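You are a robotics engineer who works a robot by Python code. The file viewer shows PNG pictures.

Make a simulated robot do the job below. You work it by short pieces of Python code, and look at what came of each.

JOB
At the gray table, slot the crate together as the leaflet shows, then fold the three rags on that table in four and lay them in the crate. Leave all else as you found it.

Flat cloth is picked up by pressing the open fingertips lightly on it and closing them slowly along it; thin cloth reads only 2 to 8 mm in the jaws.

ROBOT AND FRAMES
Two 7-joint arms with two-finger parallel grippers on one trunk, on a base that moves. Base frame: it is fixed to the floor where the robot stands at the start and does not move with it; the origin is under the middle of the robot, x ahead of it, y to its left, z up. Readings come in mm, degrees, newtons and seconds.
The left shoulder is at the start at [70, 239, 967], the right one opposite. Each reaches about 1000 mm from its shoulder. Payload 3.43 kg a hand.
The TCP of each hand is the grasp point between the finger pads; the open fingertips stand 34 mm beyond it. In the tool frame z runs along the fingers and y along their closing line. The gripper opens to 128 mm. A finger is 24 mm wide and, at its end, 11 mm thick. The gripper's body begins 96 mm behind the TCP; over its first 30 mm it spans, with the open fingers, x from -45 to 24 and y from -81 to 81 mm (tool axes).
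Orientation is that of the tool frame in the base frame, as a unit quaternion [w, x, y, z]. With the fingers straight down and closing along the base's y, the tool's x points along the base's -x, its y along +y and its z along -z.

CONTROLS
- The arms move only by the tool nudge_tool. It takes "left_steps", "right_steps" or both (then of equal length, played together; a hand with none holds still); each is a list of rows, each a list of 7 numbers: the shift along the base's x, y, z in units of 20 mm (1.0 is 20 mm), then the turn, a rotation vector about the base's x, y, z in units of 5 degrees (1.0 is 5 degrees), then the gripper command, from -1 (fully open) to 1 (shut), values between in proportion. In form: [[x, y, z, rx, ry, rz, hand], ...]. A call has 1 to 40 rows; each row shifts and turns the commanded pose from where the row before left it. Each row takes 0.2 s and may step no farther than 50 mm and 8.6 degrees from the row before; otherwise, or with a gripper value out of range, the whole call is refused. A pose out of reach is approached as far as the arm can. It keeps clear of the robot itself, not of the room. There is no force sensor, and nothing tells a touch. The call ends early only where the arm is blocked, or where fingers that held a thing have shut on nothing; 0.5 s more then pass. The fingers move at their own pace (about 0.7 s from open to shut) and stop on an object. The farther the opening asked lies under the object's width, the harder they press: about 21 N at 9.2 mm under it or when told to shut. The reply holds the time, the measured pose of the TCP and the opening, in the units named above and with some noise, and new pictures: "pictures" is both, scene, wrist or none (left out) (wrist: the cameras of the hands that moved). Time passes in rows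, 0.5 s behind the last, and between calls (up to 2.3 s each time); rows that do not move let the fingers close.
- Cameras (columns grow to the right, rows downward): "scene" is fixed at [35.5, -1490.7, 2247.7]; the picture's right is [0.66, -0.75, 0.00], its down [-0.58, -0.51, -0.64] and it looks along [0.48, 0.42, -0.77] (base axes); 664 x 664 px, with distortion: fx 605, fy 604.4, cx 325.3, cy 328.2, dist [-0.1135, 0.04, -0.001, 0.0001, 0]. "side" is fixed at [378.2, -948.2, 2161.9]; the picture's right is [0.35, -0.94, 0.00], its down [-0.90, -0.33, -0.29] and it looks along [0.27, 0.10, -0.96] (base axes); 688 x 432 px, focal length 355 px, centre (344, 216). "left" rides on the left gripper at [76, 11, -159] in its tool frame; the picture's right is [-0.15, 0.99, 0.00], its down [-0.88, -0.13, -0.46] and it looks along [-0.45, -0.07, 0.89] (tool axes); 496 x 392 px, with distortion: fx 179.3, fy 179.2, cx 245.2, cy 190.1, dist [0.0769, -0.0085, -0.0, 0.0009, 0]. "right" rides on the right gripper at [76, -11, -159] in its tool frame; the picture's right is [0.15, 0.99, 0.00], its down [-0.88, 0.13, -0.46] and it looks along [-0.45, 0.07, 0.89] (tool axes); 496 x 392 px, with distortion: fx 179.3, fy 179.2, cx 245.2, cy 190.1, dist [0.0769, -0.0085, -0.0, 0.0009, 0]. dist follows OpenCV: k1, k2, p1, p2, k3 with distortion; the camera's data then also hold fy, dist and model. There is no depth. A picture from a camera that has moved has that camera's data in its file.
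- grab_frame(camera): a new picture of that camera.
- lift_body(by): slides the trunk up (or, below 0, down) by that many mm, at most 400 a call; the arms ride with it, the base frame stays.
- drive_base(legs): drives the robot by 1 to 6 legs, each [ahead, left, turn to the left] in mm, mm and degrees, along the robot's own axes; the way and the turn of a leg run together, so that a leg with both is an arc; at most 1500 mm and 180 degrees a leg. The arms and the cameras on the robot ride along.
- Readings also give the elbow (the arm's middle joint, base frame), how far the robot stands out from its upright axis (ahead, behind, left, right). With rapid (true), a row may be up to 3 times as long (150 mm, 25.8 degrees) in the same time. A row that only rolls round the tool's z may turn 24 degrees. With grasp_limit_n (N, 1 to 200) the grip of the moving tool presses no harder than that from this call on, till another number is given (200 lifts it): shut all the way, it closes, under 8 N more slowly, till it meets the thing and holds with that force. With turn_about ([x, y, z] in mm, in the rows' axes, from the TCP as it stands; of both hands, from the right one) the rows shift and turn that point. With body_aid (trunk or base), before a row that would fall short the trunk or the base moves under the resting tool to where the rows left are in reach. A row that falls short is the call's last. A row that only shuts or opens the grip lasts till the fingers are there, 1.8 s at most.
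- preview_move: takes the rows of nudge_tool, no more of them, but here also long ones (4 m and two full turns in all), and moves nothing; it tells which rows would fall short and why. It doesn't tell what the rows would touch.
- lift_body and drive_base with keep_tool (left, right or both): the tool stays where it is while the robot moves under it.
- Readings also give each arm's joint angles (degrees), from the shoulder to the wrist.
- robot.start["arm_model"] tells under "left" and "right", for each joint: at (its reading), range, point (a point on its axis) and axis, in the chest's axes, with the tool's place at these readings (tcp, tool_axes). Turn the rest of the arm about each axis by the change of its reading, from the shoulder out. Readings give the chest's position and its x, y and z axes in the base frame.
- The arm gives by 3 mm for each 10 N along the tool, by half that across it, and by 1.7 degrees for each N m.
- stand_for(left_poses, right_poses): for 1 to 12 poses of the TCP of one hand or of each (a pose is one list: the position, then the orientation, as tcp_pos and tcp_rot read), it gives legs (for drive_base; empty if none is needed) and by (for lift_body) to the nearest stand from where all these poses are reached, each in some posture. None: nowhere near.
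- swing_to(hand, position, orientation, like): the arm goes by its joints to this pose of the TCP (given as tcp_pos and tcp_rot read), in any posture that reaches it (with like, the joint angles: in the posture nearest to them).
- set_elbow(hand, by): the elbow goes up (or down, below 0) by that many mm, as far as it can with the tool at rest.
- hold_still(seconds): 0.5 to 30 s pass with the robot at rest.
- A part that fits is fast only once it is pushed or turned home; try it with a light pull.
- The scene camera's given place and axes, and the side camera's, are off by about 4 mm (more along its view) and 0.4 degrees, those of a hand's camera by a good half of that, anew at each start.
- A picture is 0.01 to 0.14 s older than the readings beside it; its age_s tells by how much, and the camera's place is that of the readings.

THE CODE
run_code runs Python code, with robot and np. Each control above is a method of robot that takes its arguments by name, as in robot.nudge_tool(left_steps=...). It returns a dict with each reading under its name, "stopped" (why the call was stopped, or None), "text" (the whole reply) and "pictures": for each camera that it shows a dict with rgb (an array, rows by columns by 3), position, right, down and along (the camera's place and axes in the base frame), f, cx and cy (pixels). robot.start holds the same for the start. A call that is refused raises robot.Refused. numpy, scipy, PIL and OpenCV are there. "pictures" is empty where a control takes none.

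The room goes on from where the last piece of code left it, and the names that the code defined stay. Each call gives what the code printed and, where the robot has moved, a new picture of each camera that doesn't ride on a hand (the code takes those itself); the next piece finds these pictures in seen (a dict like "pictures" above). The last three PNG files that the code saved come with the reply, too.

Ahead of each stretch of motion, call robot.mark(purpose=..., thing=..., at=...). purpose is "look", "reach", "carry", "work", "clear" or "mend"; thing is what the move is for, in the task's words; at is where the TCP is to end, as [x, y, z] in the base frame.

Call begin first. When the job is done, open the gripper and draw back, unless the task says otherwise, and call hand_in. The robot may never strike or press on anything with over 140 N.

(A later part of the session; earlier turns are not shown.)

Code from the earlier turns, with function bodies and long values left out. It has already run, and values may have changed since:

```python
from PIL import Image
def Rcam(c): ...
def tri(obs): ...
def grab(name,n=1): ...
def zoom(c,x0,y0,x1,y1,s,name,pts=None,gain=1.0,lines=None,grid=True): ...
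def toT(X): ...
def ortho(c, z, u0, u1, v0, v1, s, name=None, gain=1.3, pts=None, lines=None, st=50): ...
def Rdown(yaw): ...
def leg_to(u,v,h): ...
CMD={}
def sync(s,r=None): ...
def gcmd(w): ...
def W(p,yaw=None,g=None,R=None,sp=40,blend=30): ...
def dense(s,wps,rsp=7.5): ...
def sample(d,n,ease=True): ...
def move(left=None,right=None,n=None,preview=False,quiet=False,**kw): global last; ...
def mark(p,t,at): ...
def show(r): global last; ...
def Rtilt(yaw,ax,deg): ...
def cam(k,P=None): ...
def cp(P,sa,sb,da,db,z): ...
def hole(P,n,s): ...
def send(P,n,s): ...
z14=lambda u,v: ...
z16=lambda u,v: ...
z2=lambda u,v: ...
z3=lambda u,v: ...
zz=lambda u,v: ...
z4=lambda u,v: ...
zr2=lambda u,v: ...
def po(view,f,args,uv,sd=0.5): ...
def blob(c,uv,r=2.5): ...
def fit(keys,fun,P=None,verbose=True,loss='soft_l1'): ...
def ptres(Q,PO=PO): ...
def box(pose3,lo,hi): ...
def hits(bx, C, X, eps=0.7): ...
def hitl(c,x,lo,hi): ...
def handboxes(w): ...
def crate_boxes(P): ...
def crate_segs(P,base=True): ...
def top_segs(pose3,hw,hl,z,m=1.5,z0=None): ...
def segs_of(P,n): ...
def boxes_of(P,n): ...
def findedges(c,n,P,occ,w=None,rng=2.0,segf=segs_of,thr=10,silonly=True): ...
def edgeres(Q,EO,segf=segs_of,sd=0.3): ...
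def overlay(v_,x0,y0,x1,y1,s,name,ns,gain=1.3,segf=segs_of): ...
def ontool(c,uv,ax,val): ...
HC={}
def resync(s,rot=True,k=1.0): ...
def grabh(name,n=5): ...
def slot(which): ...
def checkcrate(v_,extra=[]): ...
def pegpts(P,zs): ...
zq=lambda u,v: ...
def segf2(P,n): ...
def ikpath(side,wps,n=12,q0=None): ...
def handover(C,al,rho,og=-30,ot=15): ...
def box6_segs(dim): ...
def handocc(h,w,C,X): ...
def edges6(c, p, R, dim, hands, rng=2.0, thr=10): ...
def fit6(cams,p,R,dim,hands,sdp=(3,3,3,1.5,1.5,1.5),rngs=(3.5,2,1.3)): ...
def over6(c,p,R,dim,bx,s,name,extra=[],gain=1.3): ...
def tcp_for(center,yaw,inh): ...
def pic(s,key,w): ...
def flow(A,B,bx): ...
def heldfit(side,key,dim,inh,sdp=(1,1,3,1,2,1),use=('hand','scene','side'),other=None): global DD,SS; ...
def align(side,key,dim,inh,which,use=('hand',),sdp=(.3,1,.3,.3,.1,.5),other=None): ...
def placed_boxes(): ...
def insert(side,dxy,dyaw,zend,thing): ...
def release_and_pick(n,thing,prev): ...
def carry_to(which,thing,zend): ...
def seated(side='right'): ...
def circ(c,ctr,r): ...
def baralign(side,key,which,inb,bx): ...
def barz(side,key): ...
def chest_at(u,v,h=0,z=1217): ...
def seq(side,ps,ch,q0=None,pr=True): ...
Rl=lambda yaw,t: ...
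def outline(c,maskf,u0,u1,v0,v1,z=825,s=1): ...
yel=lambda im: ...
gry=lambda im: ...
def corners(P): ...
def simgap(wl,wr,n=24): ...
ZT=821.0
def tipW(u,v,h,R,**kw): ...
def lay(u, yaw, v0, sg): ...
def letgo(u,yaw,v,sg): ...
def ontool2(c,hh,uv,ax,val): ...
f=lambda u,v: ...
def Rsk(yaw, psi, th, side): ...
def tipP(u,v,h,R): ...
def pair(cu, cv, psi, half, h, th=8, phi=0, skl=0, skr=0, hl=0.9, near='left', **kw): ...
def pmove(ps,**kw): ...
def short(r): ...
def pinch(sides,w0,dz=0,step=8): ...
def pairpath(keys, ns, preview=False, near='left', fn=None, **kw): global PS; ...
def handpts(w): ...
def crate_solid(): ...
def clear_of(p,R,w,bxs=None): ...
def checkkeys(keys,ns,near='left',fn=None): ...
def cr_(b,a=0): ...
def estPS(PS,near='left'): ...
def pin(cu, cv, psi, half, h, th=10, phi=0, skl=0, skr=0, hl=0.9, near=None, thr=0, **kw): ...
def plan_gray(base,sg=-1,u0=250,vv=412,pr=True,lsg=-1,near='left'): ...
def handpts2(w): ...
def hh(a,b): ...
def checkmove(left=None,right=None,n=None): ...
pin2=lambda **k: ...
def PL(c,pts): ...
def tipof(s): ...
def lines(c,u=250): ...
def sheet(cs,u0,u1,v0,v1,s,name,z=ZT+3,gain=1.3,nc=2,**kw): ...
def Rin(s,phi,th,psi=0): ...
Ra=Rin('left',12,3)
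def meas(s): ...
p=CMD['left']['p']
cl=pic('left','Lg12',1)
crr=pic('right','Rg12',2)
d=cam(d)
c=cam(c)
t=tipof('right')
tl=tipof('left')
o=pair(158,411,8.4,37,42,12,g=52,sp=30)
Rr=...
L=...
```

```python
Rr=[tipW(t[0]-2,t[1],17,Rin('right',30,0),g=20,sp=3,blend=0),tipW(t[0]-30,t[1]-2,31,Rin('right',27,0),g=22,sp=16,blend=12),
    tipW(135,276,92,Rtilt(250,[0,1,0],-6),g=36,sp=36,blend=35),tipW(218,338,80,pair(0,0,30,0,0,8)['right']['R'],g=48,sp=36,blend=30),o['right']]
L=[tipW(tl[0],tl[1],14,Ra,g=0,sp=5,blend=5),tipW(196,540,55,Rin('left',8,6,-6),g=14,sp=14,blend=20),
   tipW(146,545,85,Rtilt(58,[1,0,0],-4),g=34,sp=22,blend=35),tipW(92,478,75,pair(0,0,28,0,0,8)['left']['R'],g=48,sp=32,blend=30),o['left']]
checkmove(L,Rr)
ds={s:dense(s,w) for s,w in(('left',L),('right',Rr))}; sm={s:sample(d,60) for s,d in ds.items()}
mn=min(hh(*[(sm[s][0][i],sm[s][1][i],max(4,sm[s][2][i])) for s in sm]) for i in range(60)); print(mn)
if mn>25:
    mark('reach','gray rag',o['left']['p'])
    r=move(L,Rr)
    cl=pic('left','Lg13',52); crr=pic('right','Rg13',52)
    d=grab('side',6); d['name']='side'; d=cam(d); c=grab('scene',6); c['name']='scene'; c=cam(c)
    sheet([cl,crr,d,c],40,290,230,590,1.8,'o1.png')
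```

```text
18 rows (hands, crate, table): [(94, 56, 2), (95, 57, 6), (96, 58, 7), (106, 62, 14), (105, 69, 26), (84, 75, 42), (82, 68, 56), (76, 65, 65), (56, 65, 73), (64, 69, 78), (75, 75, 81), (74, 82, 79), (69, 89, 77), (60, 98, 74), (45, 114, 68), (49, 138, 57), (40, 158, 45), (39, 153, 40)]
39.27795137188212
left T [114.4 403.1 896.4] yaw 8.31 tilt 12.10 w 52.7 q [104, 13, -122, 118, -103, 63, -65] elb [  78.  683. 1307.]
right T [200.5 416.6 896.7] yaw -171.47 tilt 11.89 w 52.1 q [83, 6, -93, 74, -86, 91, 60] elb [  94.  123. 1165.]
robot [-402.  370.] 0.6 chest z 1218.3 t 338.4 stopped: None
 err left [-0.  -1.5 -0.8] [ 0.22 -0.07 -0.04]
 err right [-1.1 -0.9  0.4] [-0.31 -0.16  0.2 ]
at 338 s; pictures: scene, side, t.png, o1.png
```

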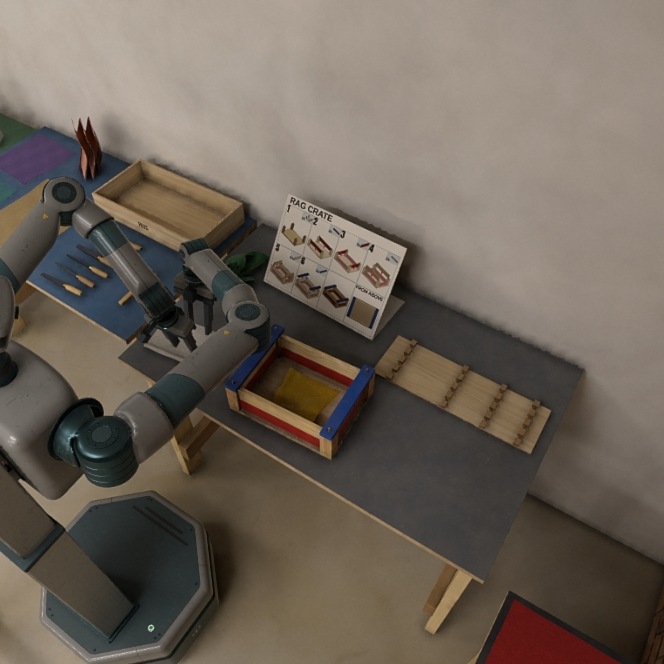

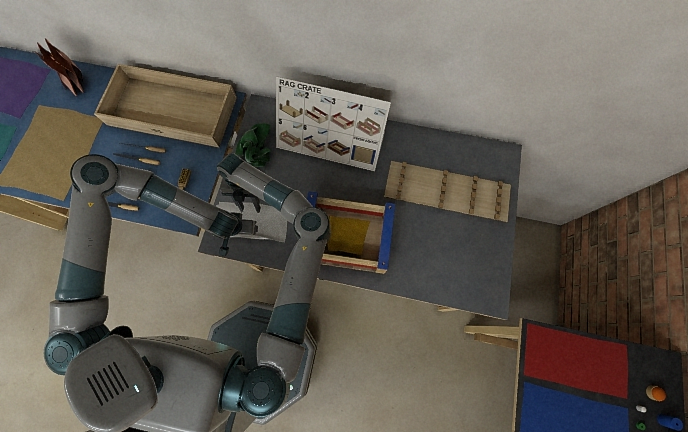

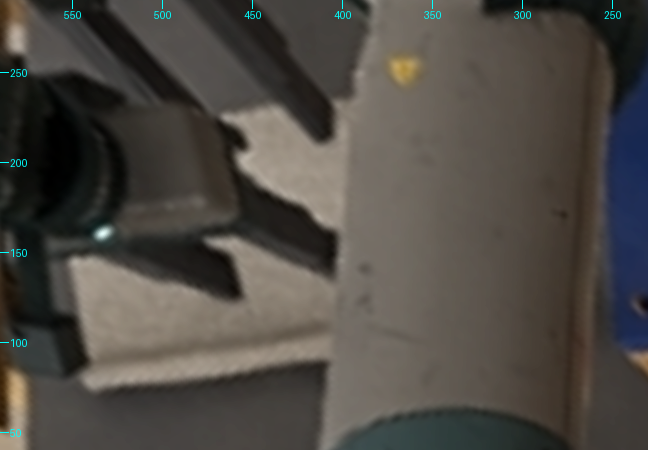

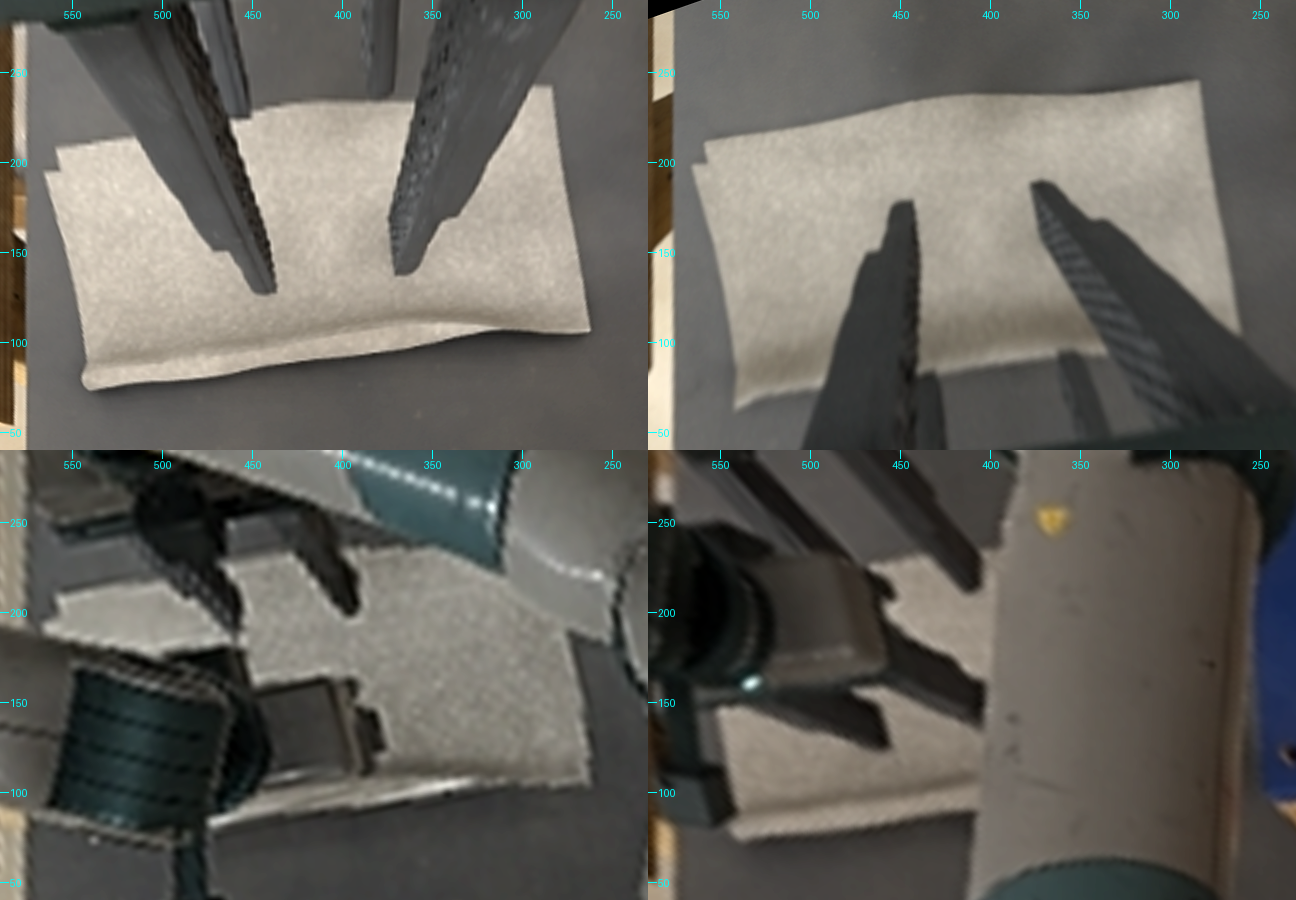

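```python
e0={s:meas(s)-CMD[s]['p'] for s in CMD}; print(e0)
G2=dict(cu=153.5,cv=412.3,psi=8.4,half=31.5,th=12)
ps=[pair(h=10,g=52,sp=20,blend=0,**G2),pair(h=1.7,g=52,sp=5,**G2)]
checkmove([p['left'] for p in ps],[p['right'] for p in ps])
mark('reach','gray rag',ps[-1]['left']['p'])
r=pmove(ps)
print({s:(meas(s)-CMD[s]['p']-e0[s]).round(2) for s in CMD})
cl=pic('left','Lg14',52); crr=pic('right','Rg14',52)
sheet([cl,crr],40,290,230,590,1.8,'o1.png')
```

```text
{'left': array([ 0.0588941 , -1.44644688, -0.50958097]), 'right': array([-0.20778888, -1.23497254,  0.21394398])}
5 rows (hands, crate, table): [(36, 151, 31), (31, 149, 15), (28, 148, 5), (28, 148, 1), (28, 148, -1)]
left T [114.9 405.3 857.3] yaw 8.35 tilt 12.16 w 49.9 q [100, 13, -124, 116, -108, 62, -64] elb [  84.  681. 1275.]
right T [191.  417.1 856.8] yaw -171.45 tilt 11.85 w 50.8 q [80, 6, -94, 75, -88, 88, 61] elb [  91.  122. 1142.]
robot [-402.  370.] 0.6 chest z 1218.3 t 340.6 stopped: None
 err left [-0.5 -1.4  0.4] [-0.12 -0.18 -0.08]
 err right [-0.6 -0.8  0.8] [-0.09 -0.16  0.18]
{'left': array([-0.45,  0.02,  1.09]), 'right': array([0.6 , 0.01, 0.34])}
at 341 s; pictures: scene, side, t.png, o1.png
```

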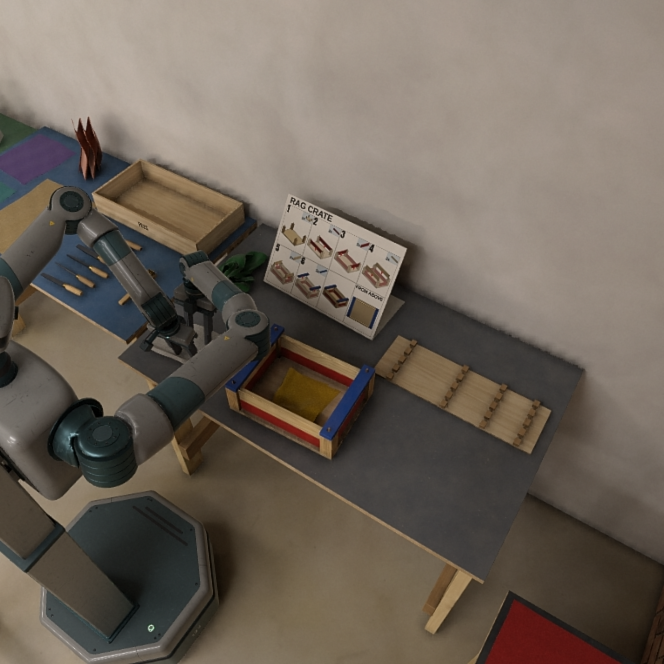

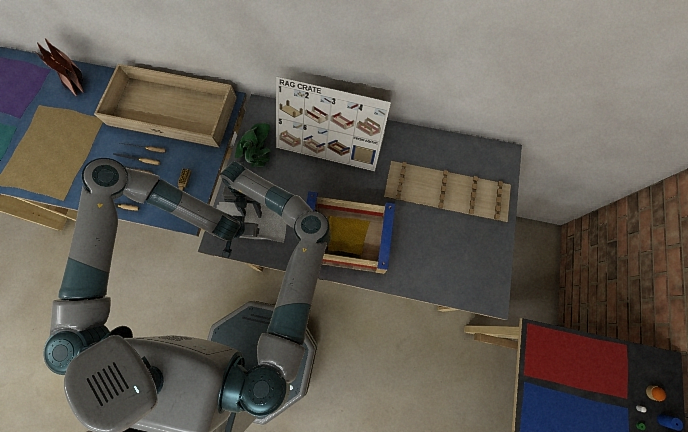

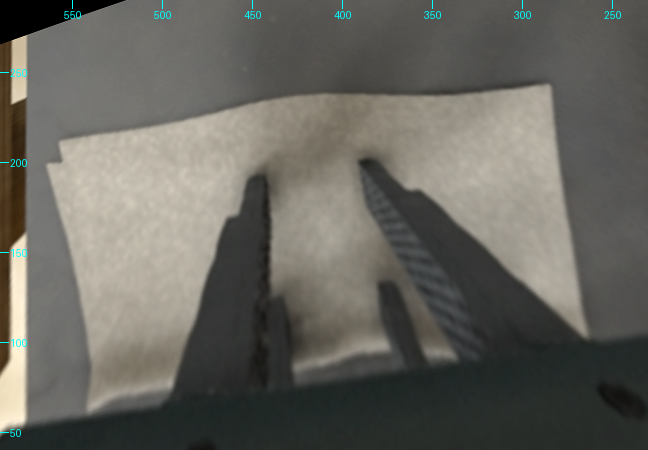

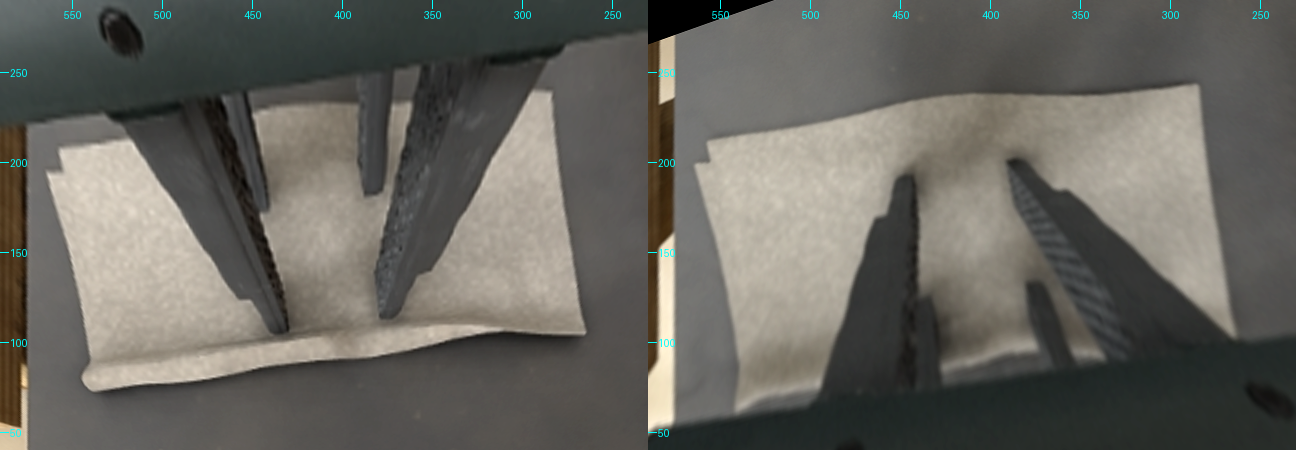

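```python
def pinch2(dz,w0,step=8):
    ws=[w0]+list(np.linspace(w0,14,max(2,int(round((w0-14)/step))+1))[1:])+[0]
    n=len(ws); st={}
    for s in dz:
        rows=[[0,0,dz[s]/20,0,0,0,gcmd(w0)]]
        m=n-1
        for i,w in enumerate(ws[1:]):
            k=(-1)**i*(0 if (i==m-1 and m%2) else 1); rows.append([0,0,-0.02*k,0,0,0.06*k,gcmd(w)])
        rows+=[[0,0,0,0,0,0,1.0]]; st[s+'_steps']=rows
    r=robot.nudge_tool(**st)
    for s in dz: CMD[s]['g']=0.; CMD[s]['p']=CMD[s]['p']+[0,0,dz[s]]
    show(r)
    for s in dz: print(' err',s,(meas(s)-CMD[s]['p']).round(1))
    return r
def sheet(cs,u0,u1,v0,v1,s,name,z=ZT+3,gain=1.3,nc=2,**kw):
    import io
    class B(io.BytesIO): name='x.png'
    ims=[ortho(x,z,u0,u1,v0,v1,s,name,gain=gain,**kw) for x in cs]
    Wd,H=ims[0].size; im=Image.new('RGB',(nc*Wd,((len(ims)+nc-1)//nc)*H))
    for i,x in enumerate(ims): im.paste(x,((i%nc)*Wd,(i//nc)*H))
    im.save(name)
mark('work','gray rag',CMD['left']['p'])
r=pinch2({'left':-0.3,'right':-1.0},52)
cl=pic('left','Lg15',3); crr=pic('right','Rg15',3)
sheet([cl,crr],40,290,230,590,1.8,'o1.png')
```

```text
left T [115.3 405.5 857.6] yaw 8.46 tilt 12.18 w 6.5 q [100, 13, -124, 116, -108, 62, -64] elb [  84.  680. 1275.]
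right T [190.2 417.6 856.9] yaw -171.74 tilt 11.80 w 10.5 q [80, 6, -94, 75, -88, 88, 61] elb [  91.  121. 1141.]
robot [-402.  370.] 0.6 chest z 1218.3 t 342.5 stopped: None
 err left [ 0.  -1.1  1.2]
 err right [-0.6 -0.7  1.6]
at 343 s; pictures: scene, side, o1.png
```

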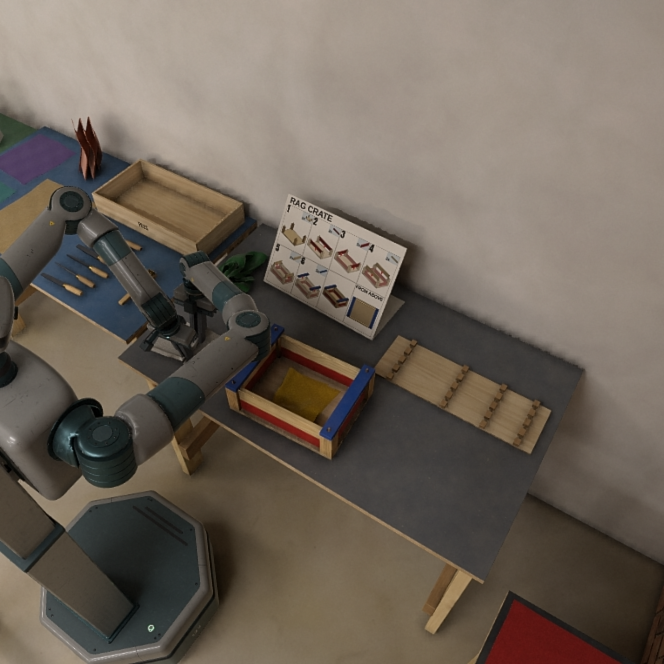

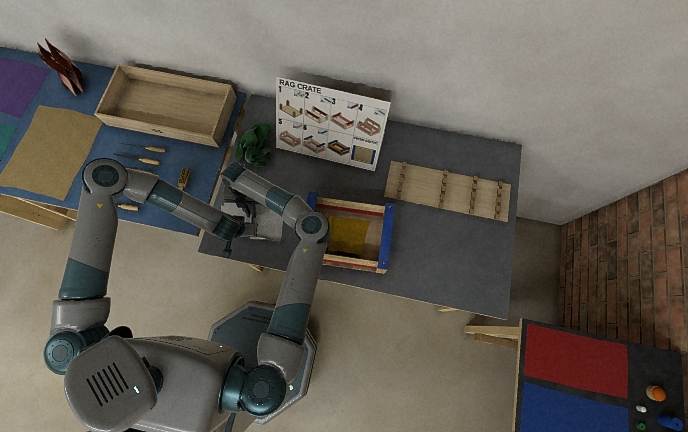

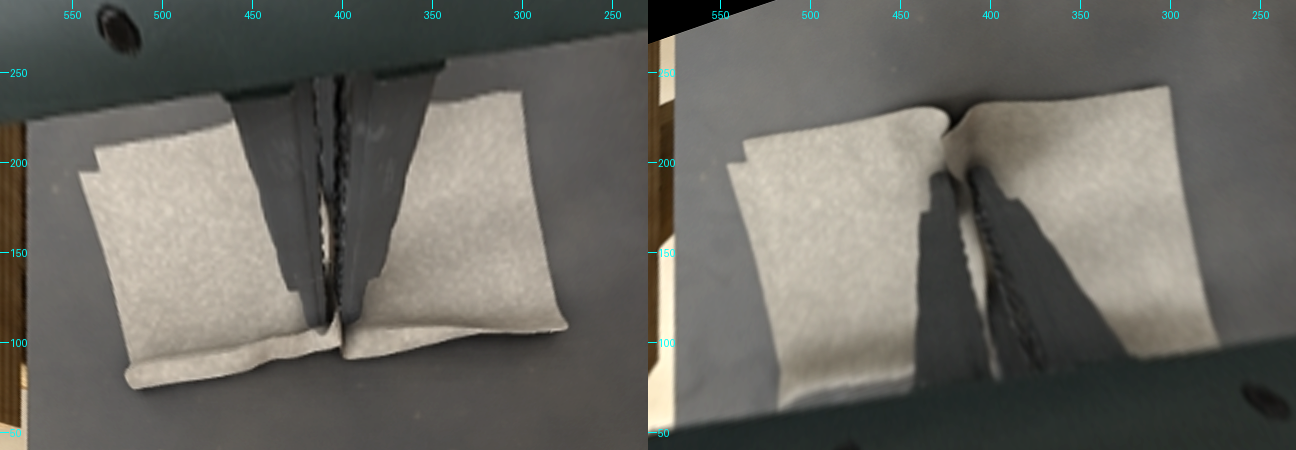

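```python
c=grab('right',5); zoom(c,190,90,300,220,7,'o1.png',gain=1.7)
c=grab('left',5); zoom(c,190,90,300,220,7,'o2.png',gain=1.5)
r=robot.grab_frame(camera='right'); print([ (k,r[k]) for k in r if 'width' in k])
```

```text
[]
at 343 s; pictures: o1.png, o2.png
```

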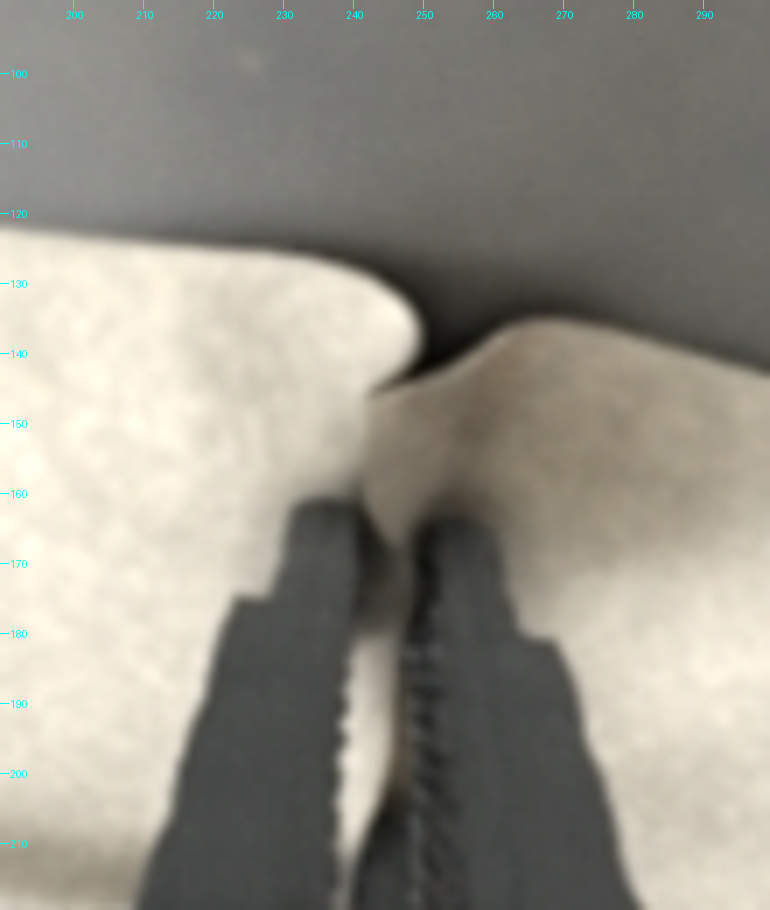

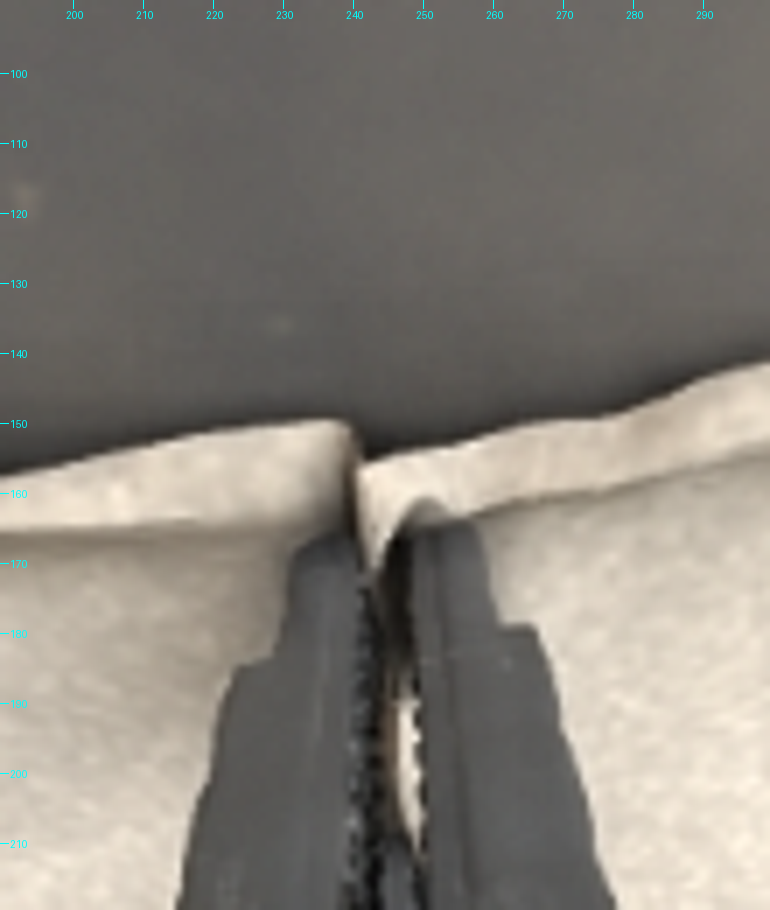

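```python
PS=dict(G2,h=1.0,phi=0,g=0)
keys=[PS,dict(h=12),dict(h=120,cu=150),dict(h=280,cu=112,cv=414,psi=4.2)]
ns=[2,5,5]
pairpath(keys,ns,preview=True)
mark('carry','gray rag',[75,410,1135])
r=pairpath(keys,ns)
cl=pic('left','Lg16',3); crr=pic('right','Rg16',3)
c=grab('scene',6); zoom(c,110,240,250,380,6,'o3.png',gain=1.3)
zoom(cl,150,60,340,250,4,'o1.png',gain=1.4); zoom(crr,150,60,340,250,4,'o2.png',gain=1.4)
```

```text
12 rows: every row is in reach
left T [  74.5  409.8 1133.7] yaw 4.24 tilt 12.03 w 2.5 q [126, 20, -106, 122, -74, 74, -80] elb [   1.  730. 1457.]
right T [ 150.6  416.  1133.8] yaw -175.83 tilt 12.10 w 10.5 q [103, 9, -86, 84, -66, 100, 74] elb [  85.  102. 1320.]
robot [-402.  370.] 0.6 chest z 1218.8 t 345.5 stopped: None
 err left [ 1.  -1.4 -1.5]
 err right [ 0.1 -0.8 -0.5]
at 346 s; pictures: scene, side, o3.png, o1.png, o2.png
```

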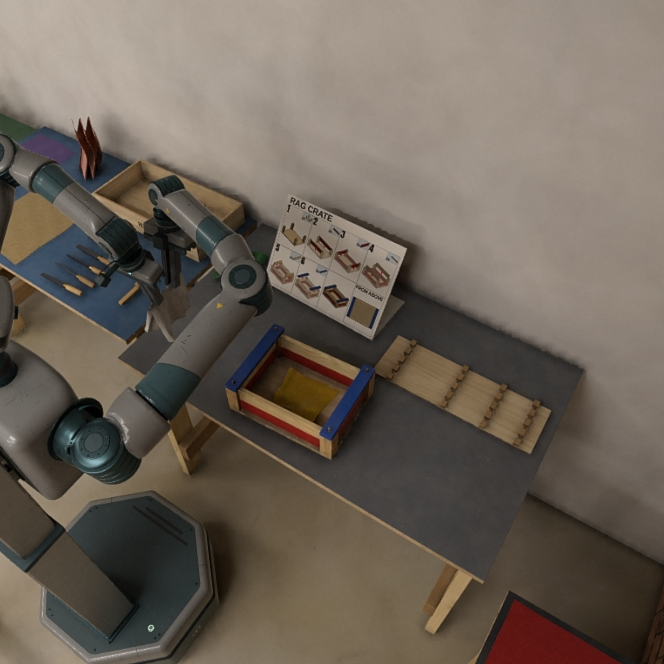

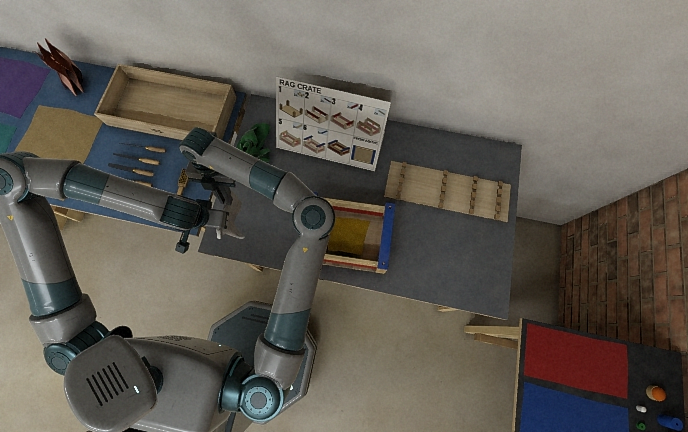

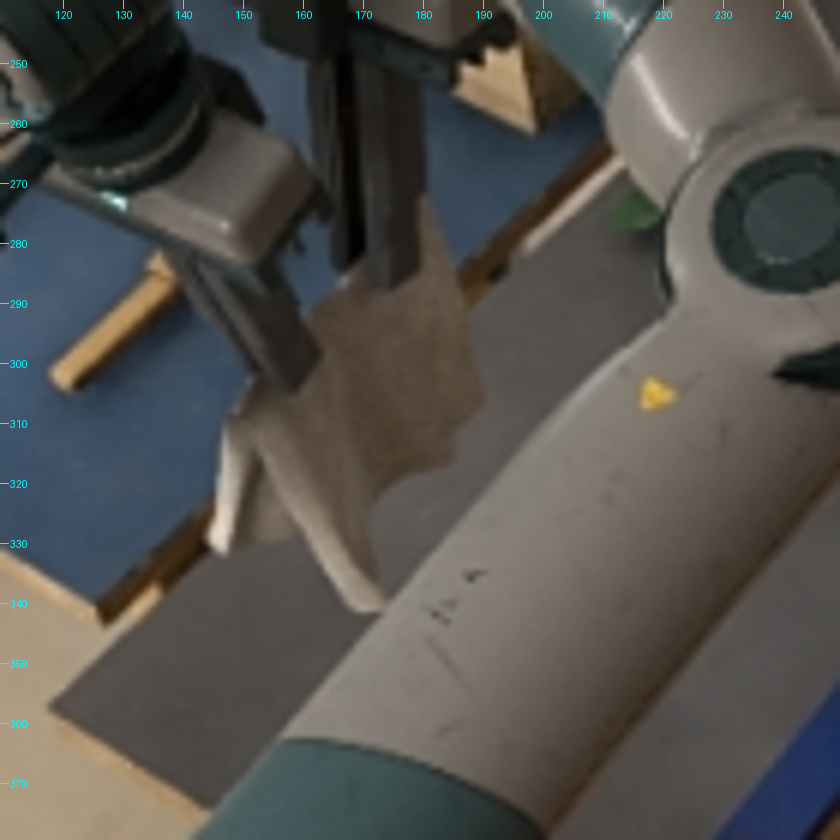

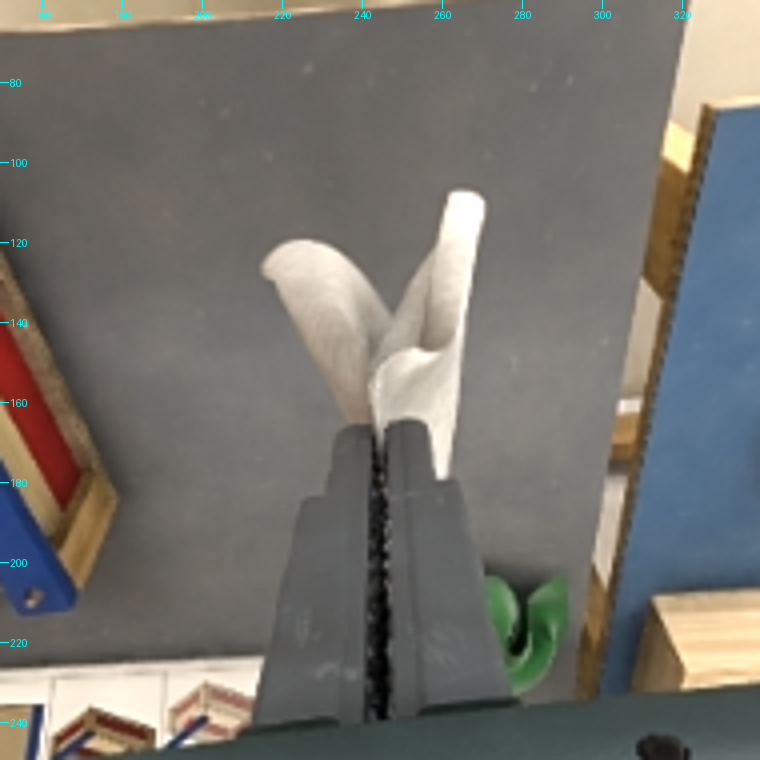

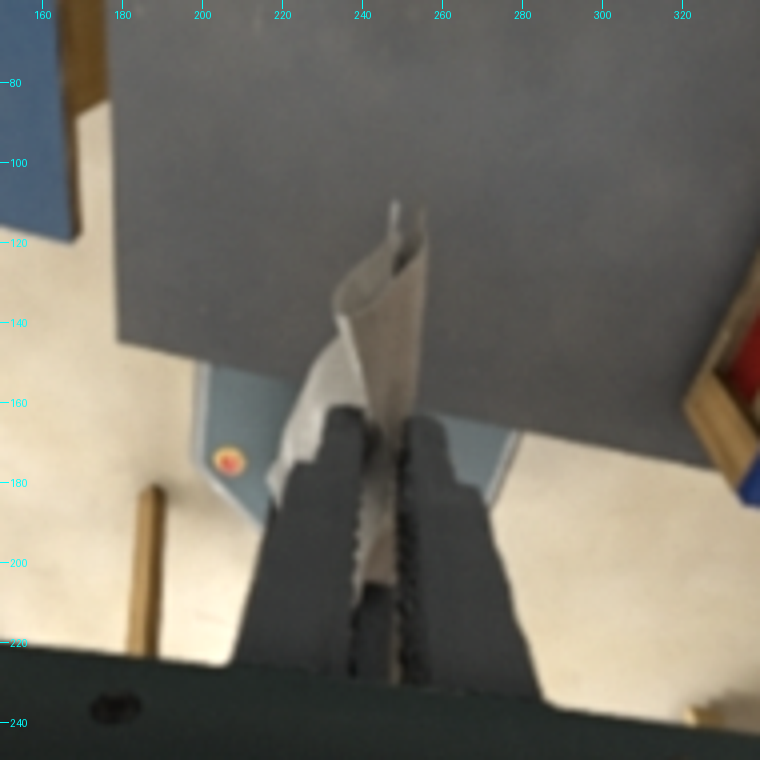

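```python
c['name']='scene'; cs=cam(c); d=grab('side',6); d['name']='side'; d=cam(d)
zoom(d,195,185,265,255,10,'o1.png',gain=1.3)
```

```text
at 346 s; pictures: o1.png
```

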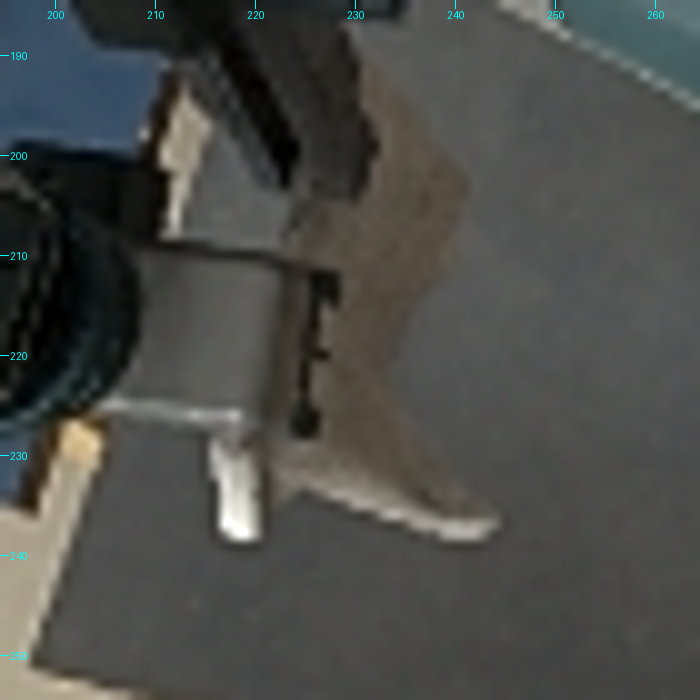

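```python
for nm,obs in [('+v half',[(cam('Lg16'),(266,108)),(cs,(146,331)),(d,(218.5,238))]),('-v half',[(cam('Lg16'),(217,124)),(cs,(172,341)),(d,(243.5,237.5))]),('far corner',[(cam('Rg16'),(255,111)),(cs,(190,306)),(d,(241.5,203))])]:
    X,e=tri([(a,np.array(b,float)) for a,b in obs]); print(nm,(toT(X)-[0,0,ZT]).round(),e)
print(tipof('left')-[0,0,ZT],tipof('right')-[0,0,ZT])
```

```text
+v half [ 41. 446. 170.] [array([ 0.24, -0.3 ]), array([ 0.16, -0.16]), array([0.09, 0.07])]
-v half [ 61. 370. 159.] [array([ 0.02, -0.51]), array([ 0.87, -0.32]), array([-0.44,  0.29])]
far corner [178. 410. 164.] [array([ 0.38, -0.21]), array([0.  , 0.01]), array([-0.16,  0.05])]
[ 80.58459397 411.69299679 280.9       ] [143.41540603 416.30700321 280.        ]
at 346 s; pictures: none, as the robot has not moved
```

```python
KG=[dict(h=215,phi=-13,psi=3.6,**cr_(72)),dict(h=156,phi=-27,**cr_(82)),dict(h=138,phi=-29,**cr_(60)),dict(h=124,phi=-27,**cr_(20)),dict(h=104,phi=-21,**cr_(-2)),dict(h=70,phi=-15,**cr_(-26)),dict(h=31,phi=-11,**cr_(-44))]
for base in [(-335,60),(-345,30)]:
    print(base); cur=dict(cu=0,cv=0,psi=3.6,half=31.5,h=0,th=12,phi=0)
    for s in('left','right'):
        ps=[]
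        for k in KG:
            cur=cur|k; o=pair(**cur)[s]; ps.append(('h%d'%cur['h'],o['p'],o['R']))
        seq(s,ps,chest_at(*base))
checkkeys([dict(PS,cu=179,cv=104)]+KG,[2,2,2,2,2,2,2])
```

```text
(-335, 60)
   left h215 [123, 10, -112, 120, -76, 78, -77] err 0.0 [ 100.  348. 1439.]
   left h156 [118, 0, -119, 115, -77, 83, -75] err 0.0 [ 120.  270. 1404.]
   left h138 [115, -5, -120, 111, -77, 84, -75] err 0.0 [ 124.  237. 1386.]
   left h124 [113, -9, -119, 106, -77, 83, -75] err 0.0 [ 125.  209. 1371.]
   left h104 [111, -8, -119, 106, -80, 79, -73] err 0.0 [ 131.  215. 1358.]
   left h70 [108, -8, -120, 106, -86, 73, -70] err 0.0 [ 139.  215. 1333.]
   left h31 [104, -9, -121, 105, -91, 69, -67] err 0.0 [ 146.  210. 1304.]
   right h215 [94, 16, -85, 92, -70, 88, 72] err 0.0 [ 154. -263. 1254.]
   right h156 [84, 22, -82, 96, -74, 75, 66] err 0.0 [ 142. -309. 1180.]
   right h138 [81, 26, -82, 98, -74, 74, 62] err 0.0 [ 131. -334. 1164.]
   right h124 [81, 29, -83, 99, -74, 75, 60] err 0.0 [ 120. -360. 1162.]
   right h104 [82, 29, -86, 99, -77, 78, 61] err 0.0 [ 121. -358. 1167.]
   right h70 [82, 29, -89, 98, -80, 80, 62] err 0.0 [ 122. -356. 1163.]
   right h31 [80, 29, -92, 97, -84, 80, 62] err 0.0 [ 121. -353. 1150.]
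(-345, 30)
   left h215 [123, 14, -113, 122, -78, 78, -79] err 0.0 [  86.  350. 1436.]
   left h156 [118, 4, -120, 117, -79, 83, -77] err 0.0 [ 112.  272. 1403.]
   left h138 [115, -1, -121, 113, -79, 84, -76] err 0.0 [ 118.  237. 1387.]
   left h124 [113, -5, -120, 109, -79, 83, -76] err 0.0 [ 121.  209. 1371.]
   left h104 [111, -4, -119, 109, -82, 79, -74] err 0.0 [ 127.  215. 1358.]
   left h70 [108, -4, -120, 109, -88, 74, -70] err 0.0 [ 135.  216. 1333.]
   left h31 [104, -4, -122, 107, -93, 70, -68] err 0.0 [ 142.  212. 1302.]
   right h215 [94, 12, -85, 87, -70, 88, 71] err 0.0 [ 149. -262. 1255.]
   right h156 [84, 18, -83, 92, -74, 75, 65] err 0.0 [ 141. -309. 1182.]
   right h138 [82, 22, -82, 94, -74, 73, 62] err 0.0 [ 132. -335. 1165.]
   right h124 [81, 25, -83, 95, -75, 75, 61] err 0.0 [ 122. -361. 1163.]
   right h104 [82, 25, -86, 95, -77, 78, 62] err 0.0 [ 124. -359. 1168.]
   right h70 [82, 25, -89, 94, -80, 79, 63] err 0.0 [ 124. -357. 1164.]
   right h31 [80, 24, -92, 93, -83, 79, 62] err 0.0 [ 123. -354. 1151.]
clearance (crate, table): [[136, 243], [107, 210], [76, 174], [53, 148], [51, 137], [59, 130], [57, 123], [55, 116], [53, 107], [51, 97], [47, 82], [43, 64], [36, 46], [21, 26]]
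at 346 s; pictures: none, as the robot has not moved
```

```python
mark('carry','gray rag',[140,102,1135])
r=robot.drive_base(legs=[leg_to(-339,62,0)]); show(r)
for s in('left','right'): sync(s); resync(s)
PS=estPS(PS); print(PS)
cl=pic('left','Lg17',3); crr=pic('right','Rg17',10)
zoom(cl,100,20,400,260,3,'o1.png',gain=1.3); zoom(crr,100,20,400,260,3,'o2.png',gain=1.3)
```

```text
left T [ 137.1   98.8 1134.3] yaw 3.81 tilt 12.01 w 2.5 q [126, 20, -106, 122, -74, 74, -80] elb [  67.  418. 1457.]
right T [ 212.8  104.1 1134.4] yaw -176.21 tilt 11.91 w 10.5 q [103, 9, -86, 84, -66, 100, 74] elb [ 146. -212. 1321.]
robot [-343.   61.] 0.1 chest z 1218.8 t 348.3 stopped: None
resync left [ 0.14 -0.65 -0.01] [-0.04 -0.01 -0.07]
resync right [ 1.5  -2.03 -0.34] [ 0.18  0.01 -0.07]
{'th': 12, 'phi': 0, 'skl': 0, 'skr': 0, 'g': 0, 'cu': np.float64(175.80962274886468), 'cv': np.float64(100.1011010896783), 'psi': np.float64(2.8185882922941516), 'half': 31.5, 'h': np.float64(279.46360446861655)}
at 349 s; pictures: scene, side, o1.png, o2.png
```

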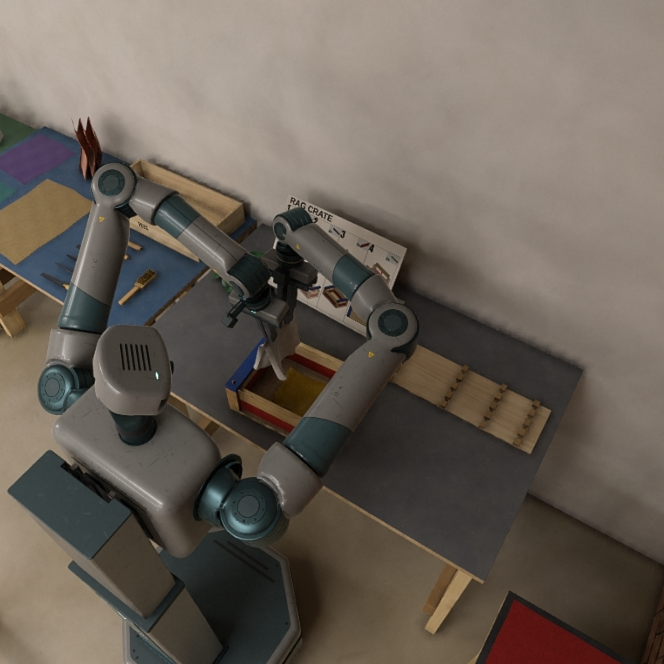

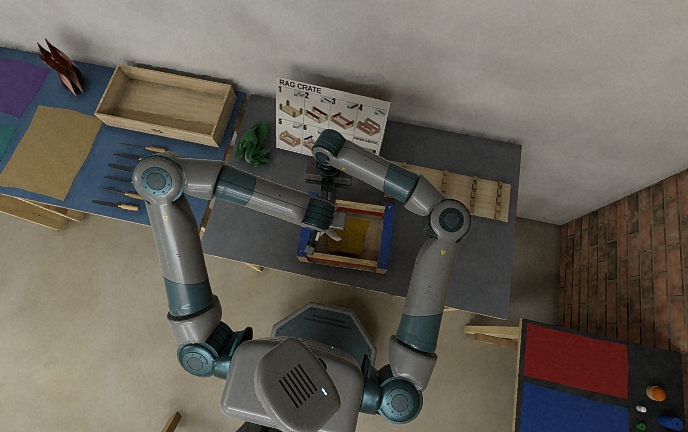

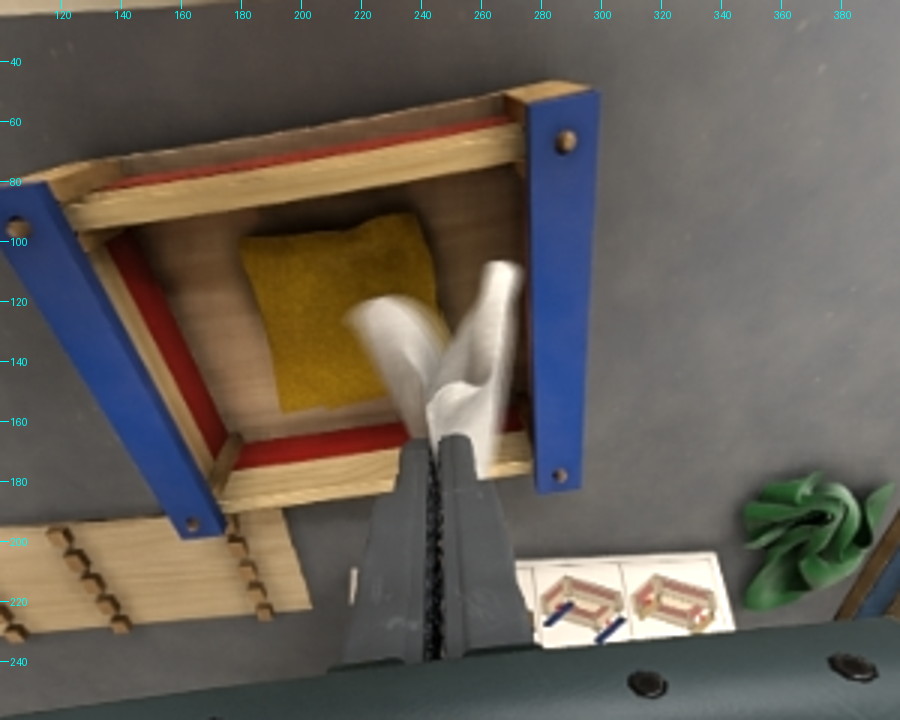

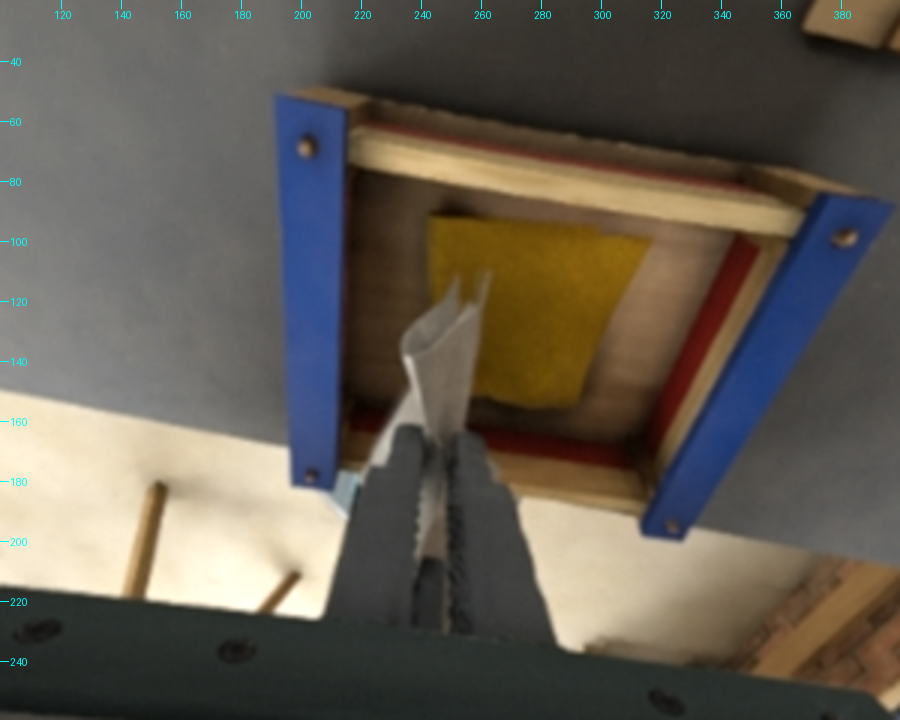

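```python
for s in('left','right'): resync(s)
PS=estPS(PS); print(PS)
mark('carry','gray rag',[140,0,885])
r=pairpath([PS]+KG[:4],[3,3,2,3])
cl=pic('left','Lg18',3); crr=pic('right','Rg18',10)
zoom(cl,130,30,400,260,4,'o1.png',gain=1.3); zoom(crr,100,30,370,260,4,'o2.png',gain=1.3)
```

```text
resync left [ 0.77 -2.39 -0.25] [0.15 0.02 0.  ]
resync right [ 0.43 -1.41 -0.34] [ 0.11  0.05 -0.01]
{'th': 12, 'phi': 0, 'skl': 0, 'skr': 0, 'g': 0, 'cu': np.float64(176.38825945357604), 'cv': np.float64(98.27747886958036), 'psi': np.float64(3.708188150629667), 'half': 31.5, 'h': np.float64(279.16980940895047)}
left T [138.4  38.8 975.4] yaw -1.80 tilt 29.32 w 2.5 q [114, -8, -119, 106, -77, 83, -75] elb [ 121.  211. 1373.]
right T [213.9  43.9 975.2] yaw -170.78 tilt 29.24 w 10.2 q [81, 29, -82, 99, -75, 75, 61] elb [ 116. -359. 1163.]
robot [-343.   60.] 0.1 chest z 1218.5 t 354.6 stopped: None
 err left [-0.3  0.4 -0.1]
 err right [-1.8  0.7  0.6]
at 355 s; pictures: scene, side, o1.png, o2.png
```

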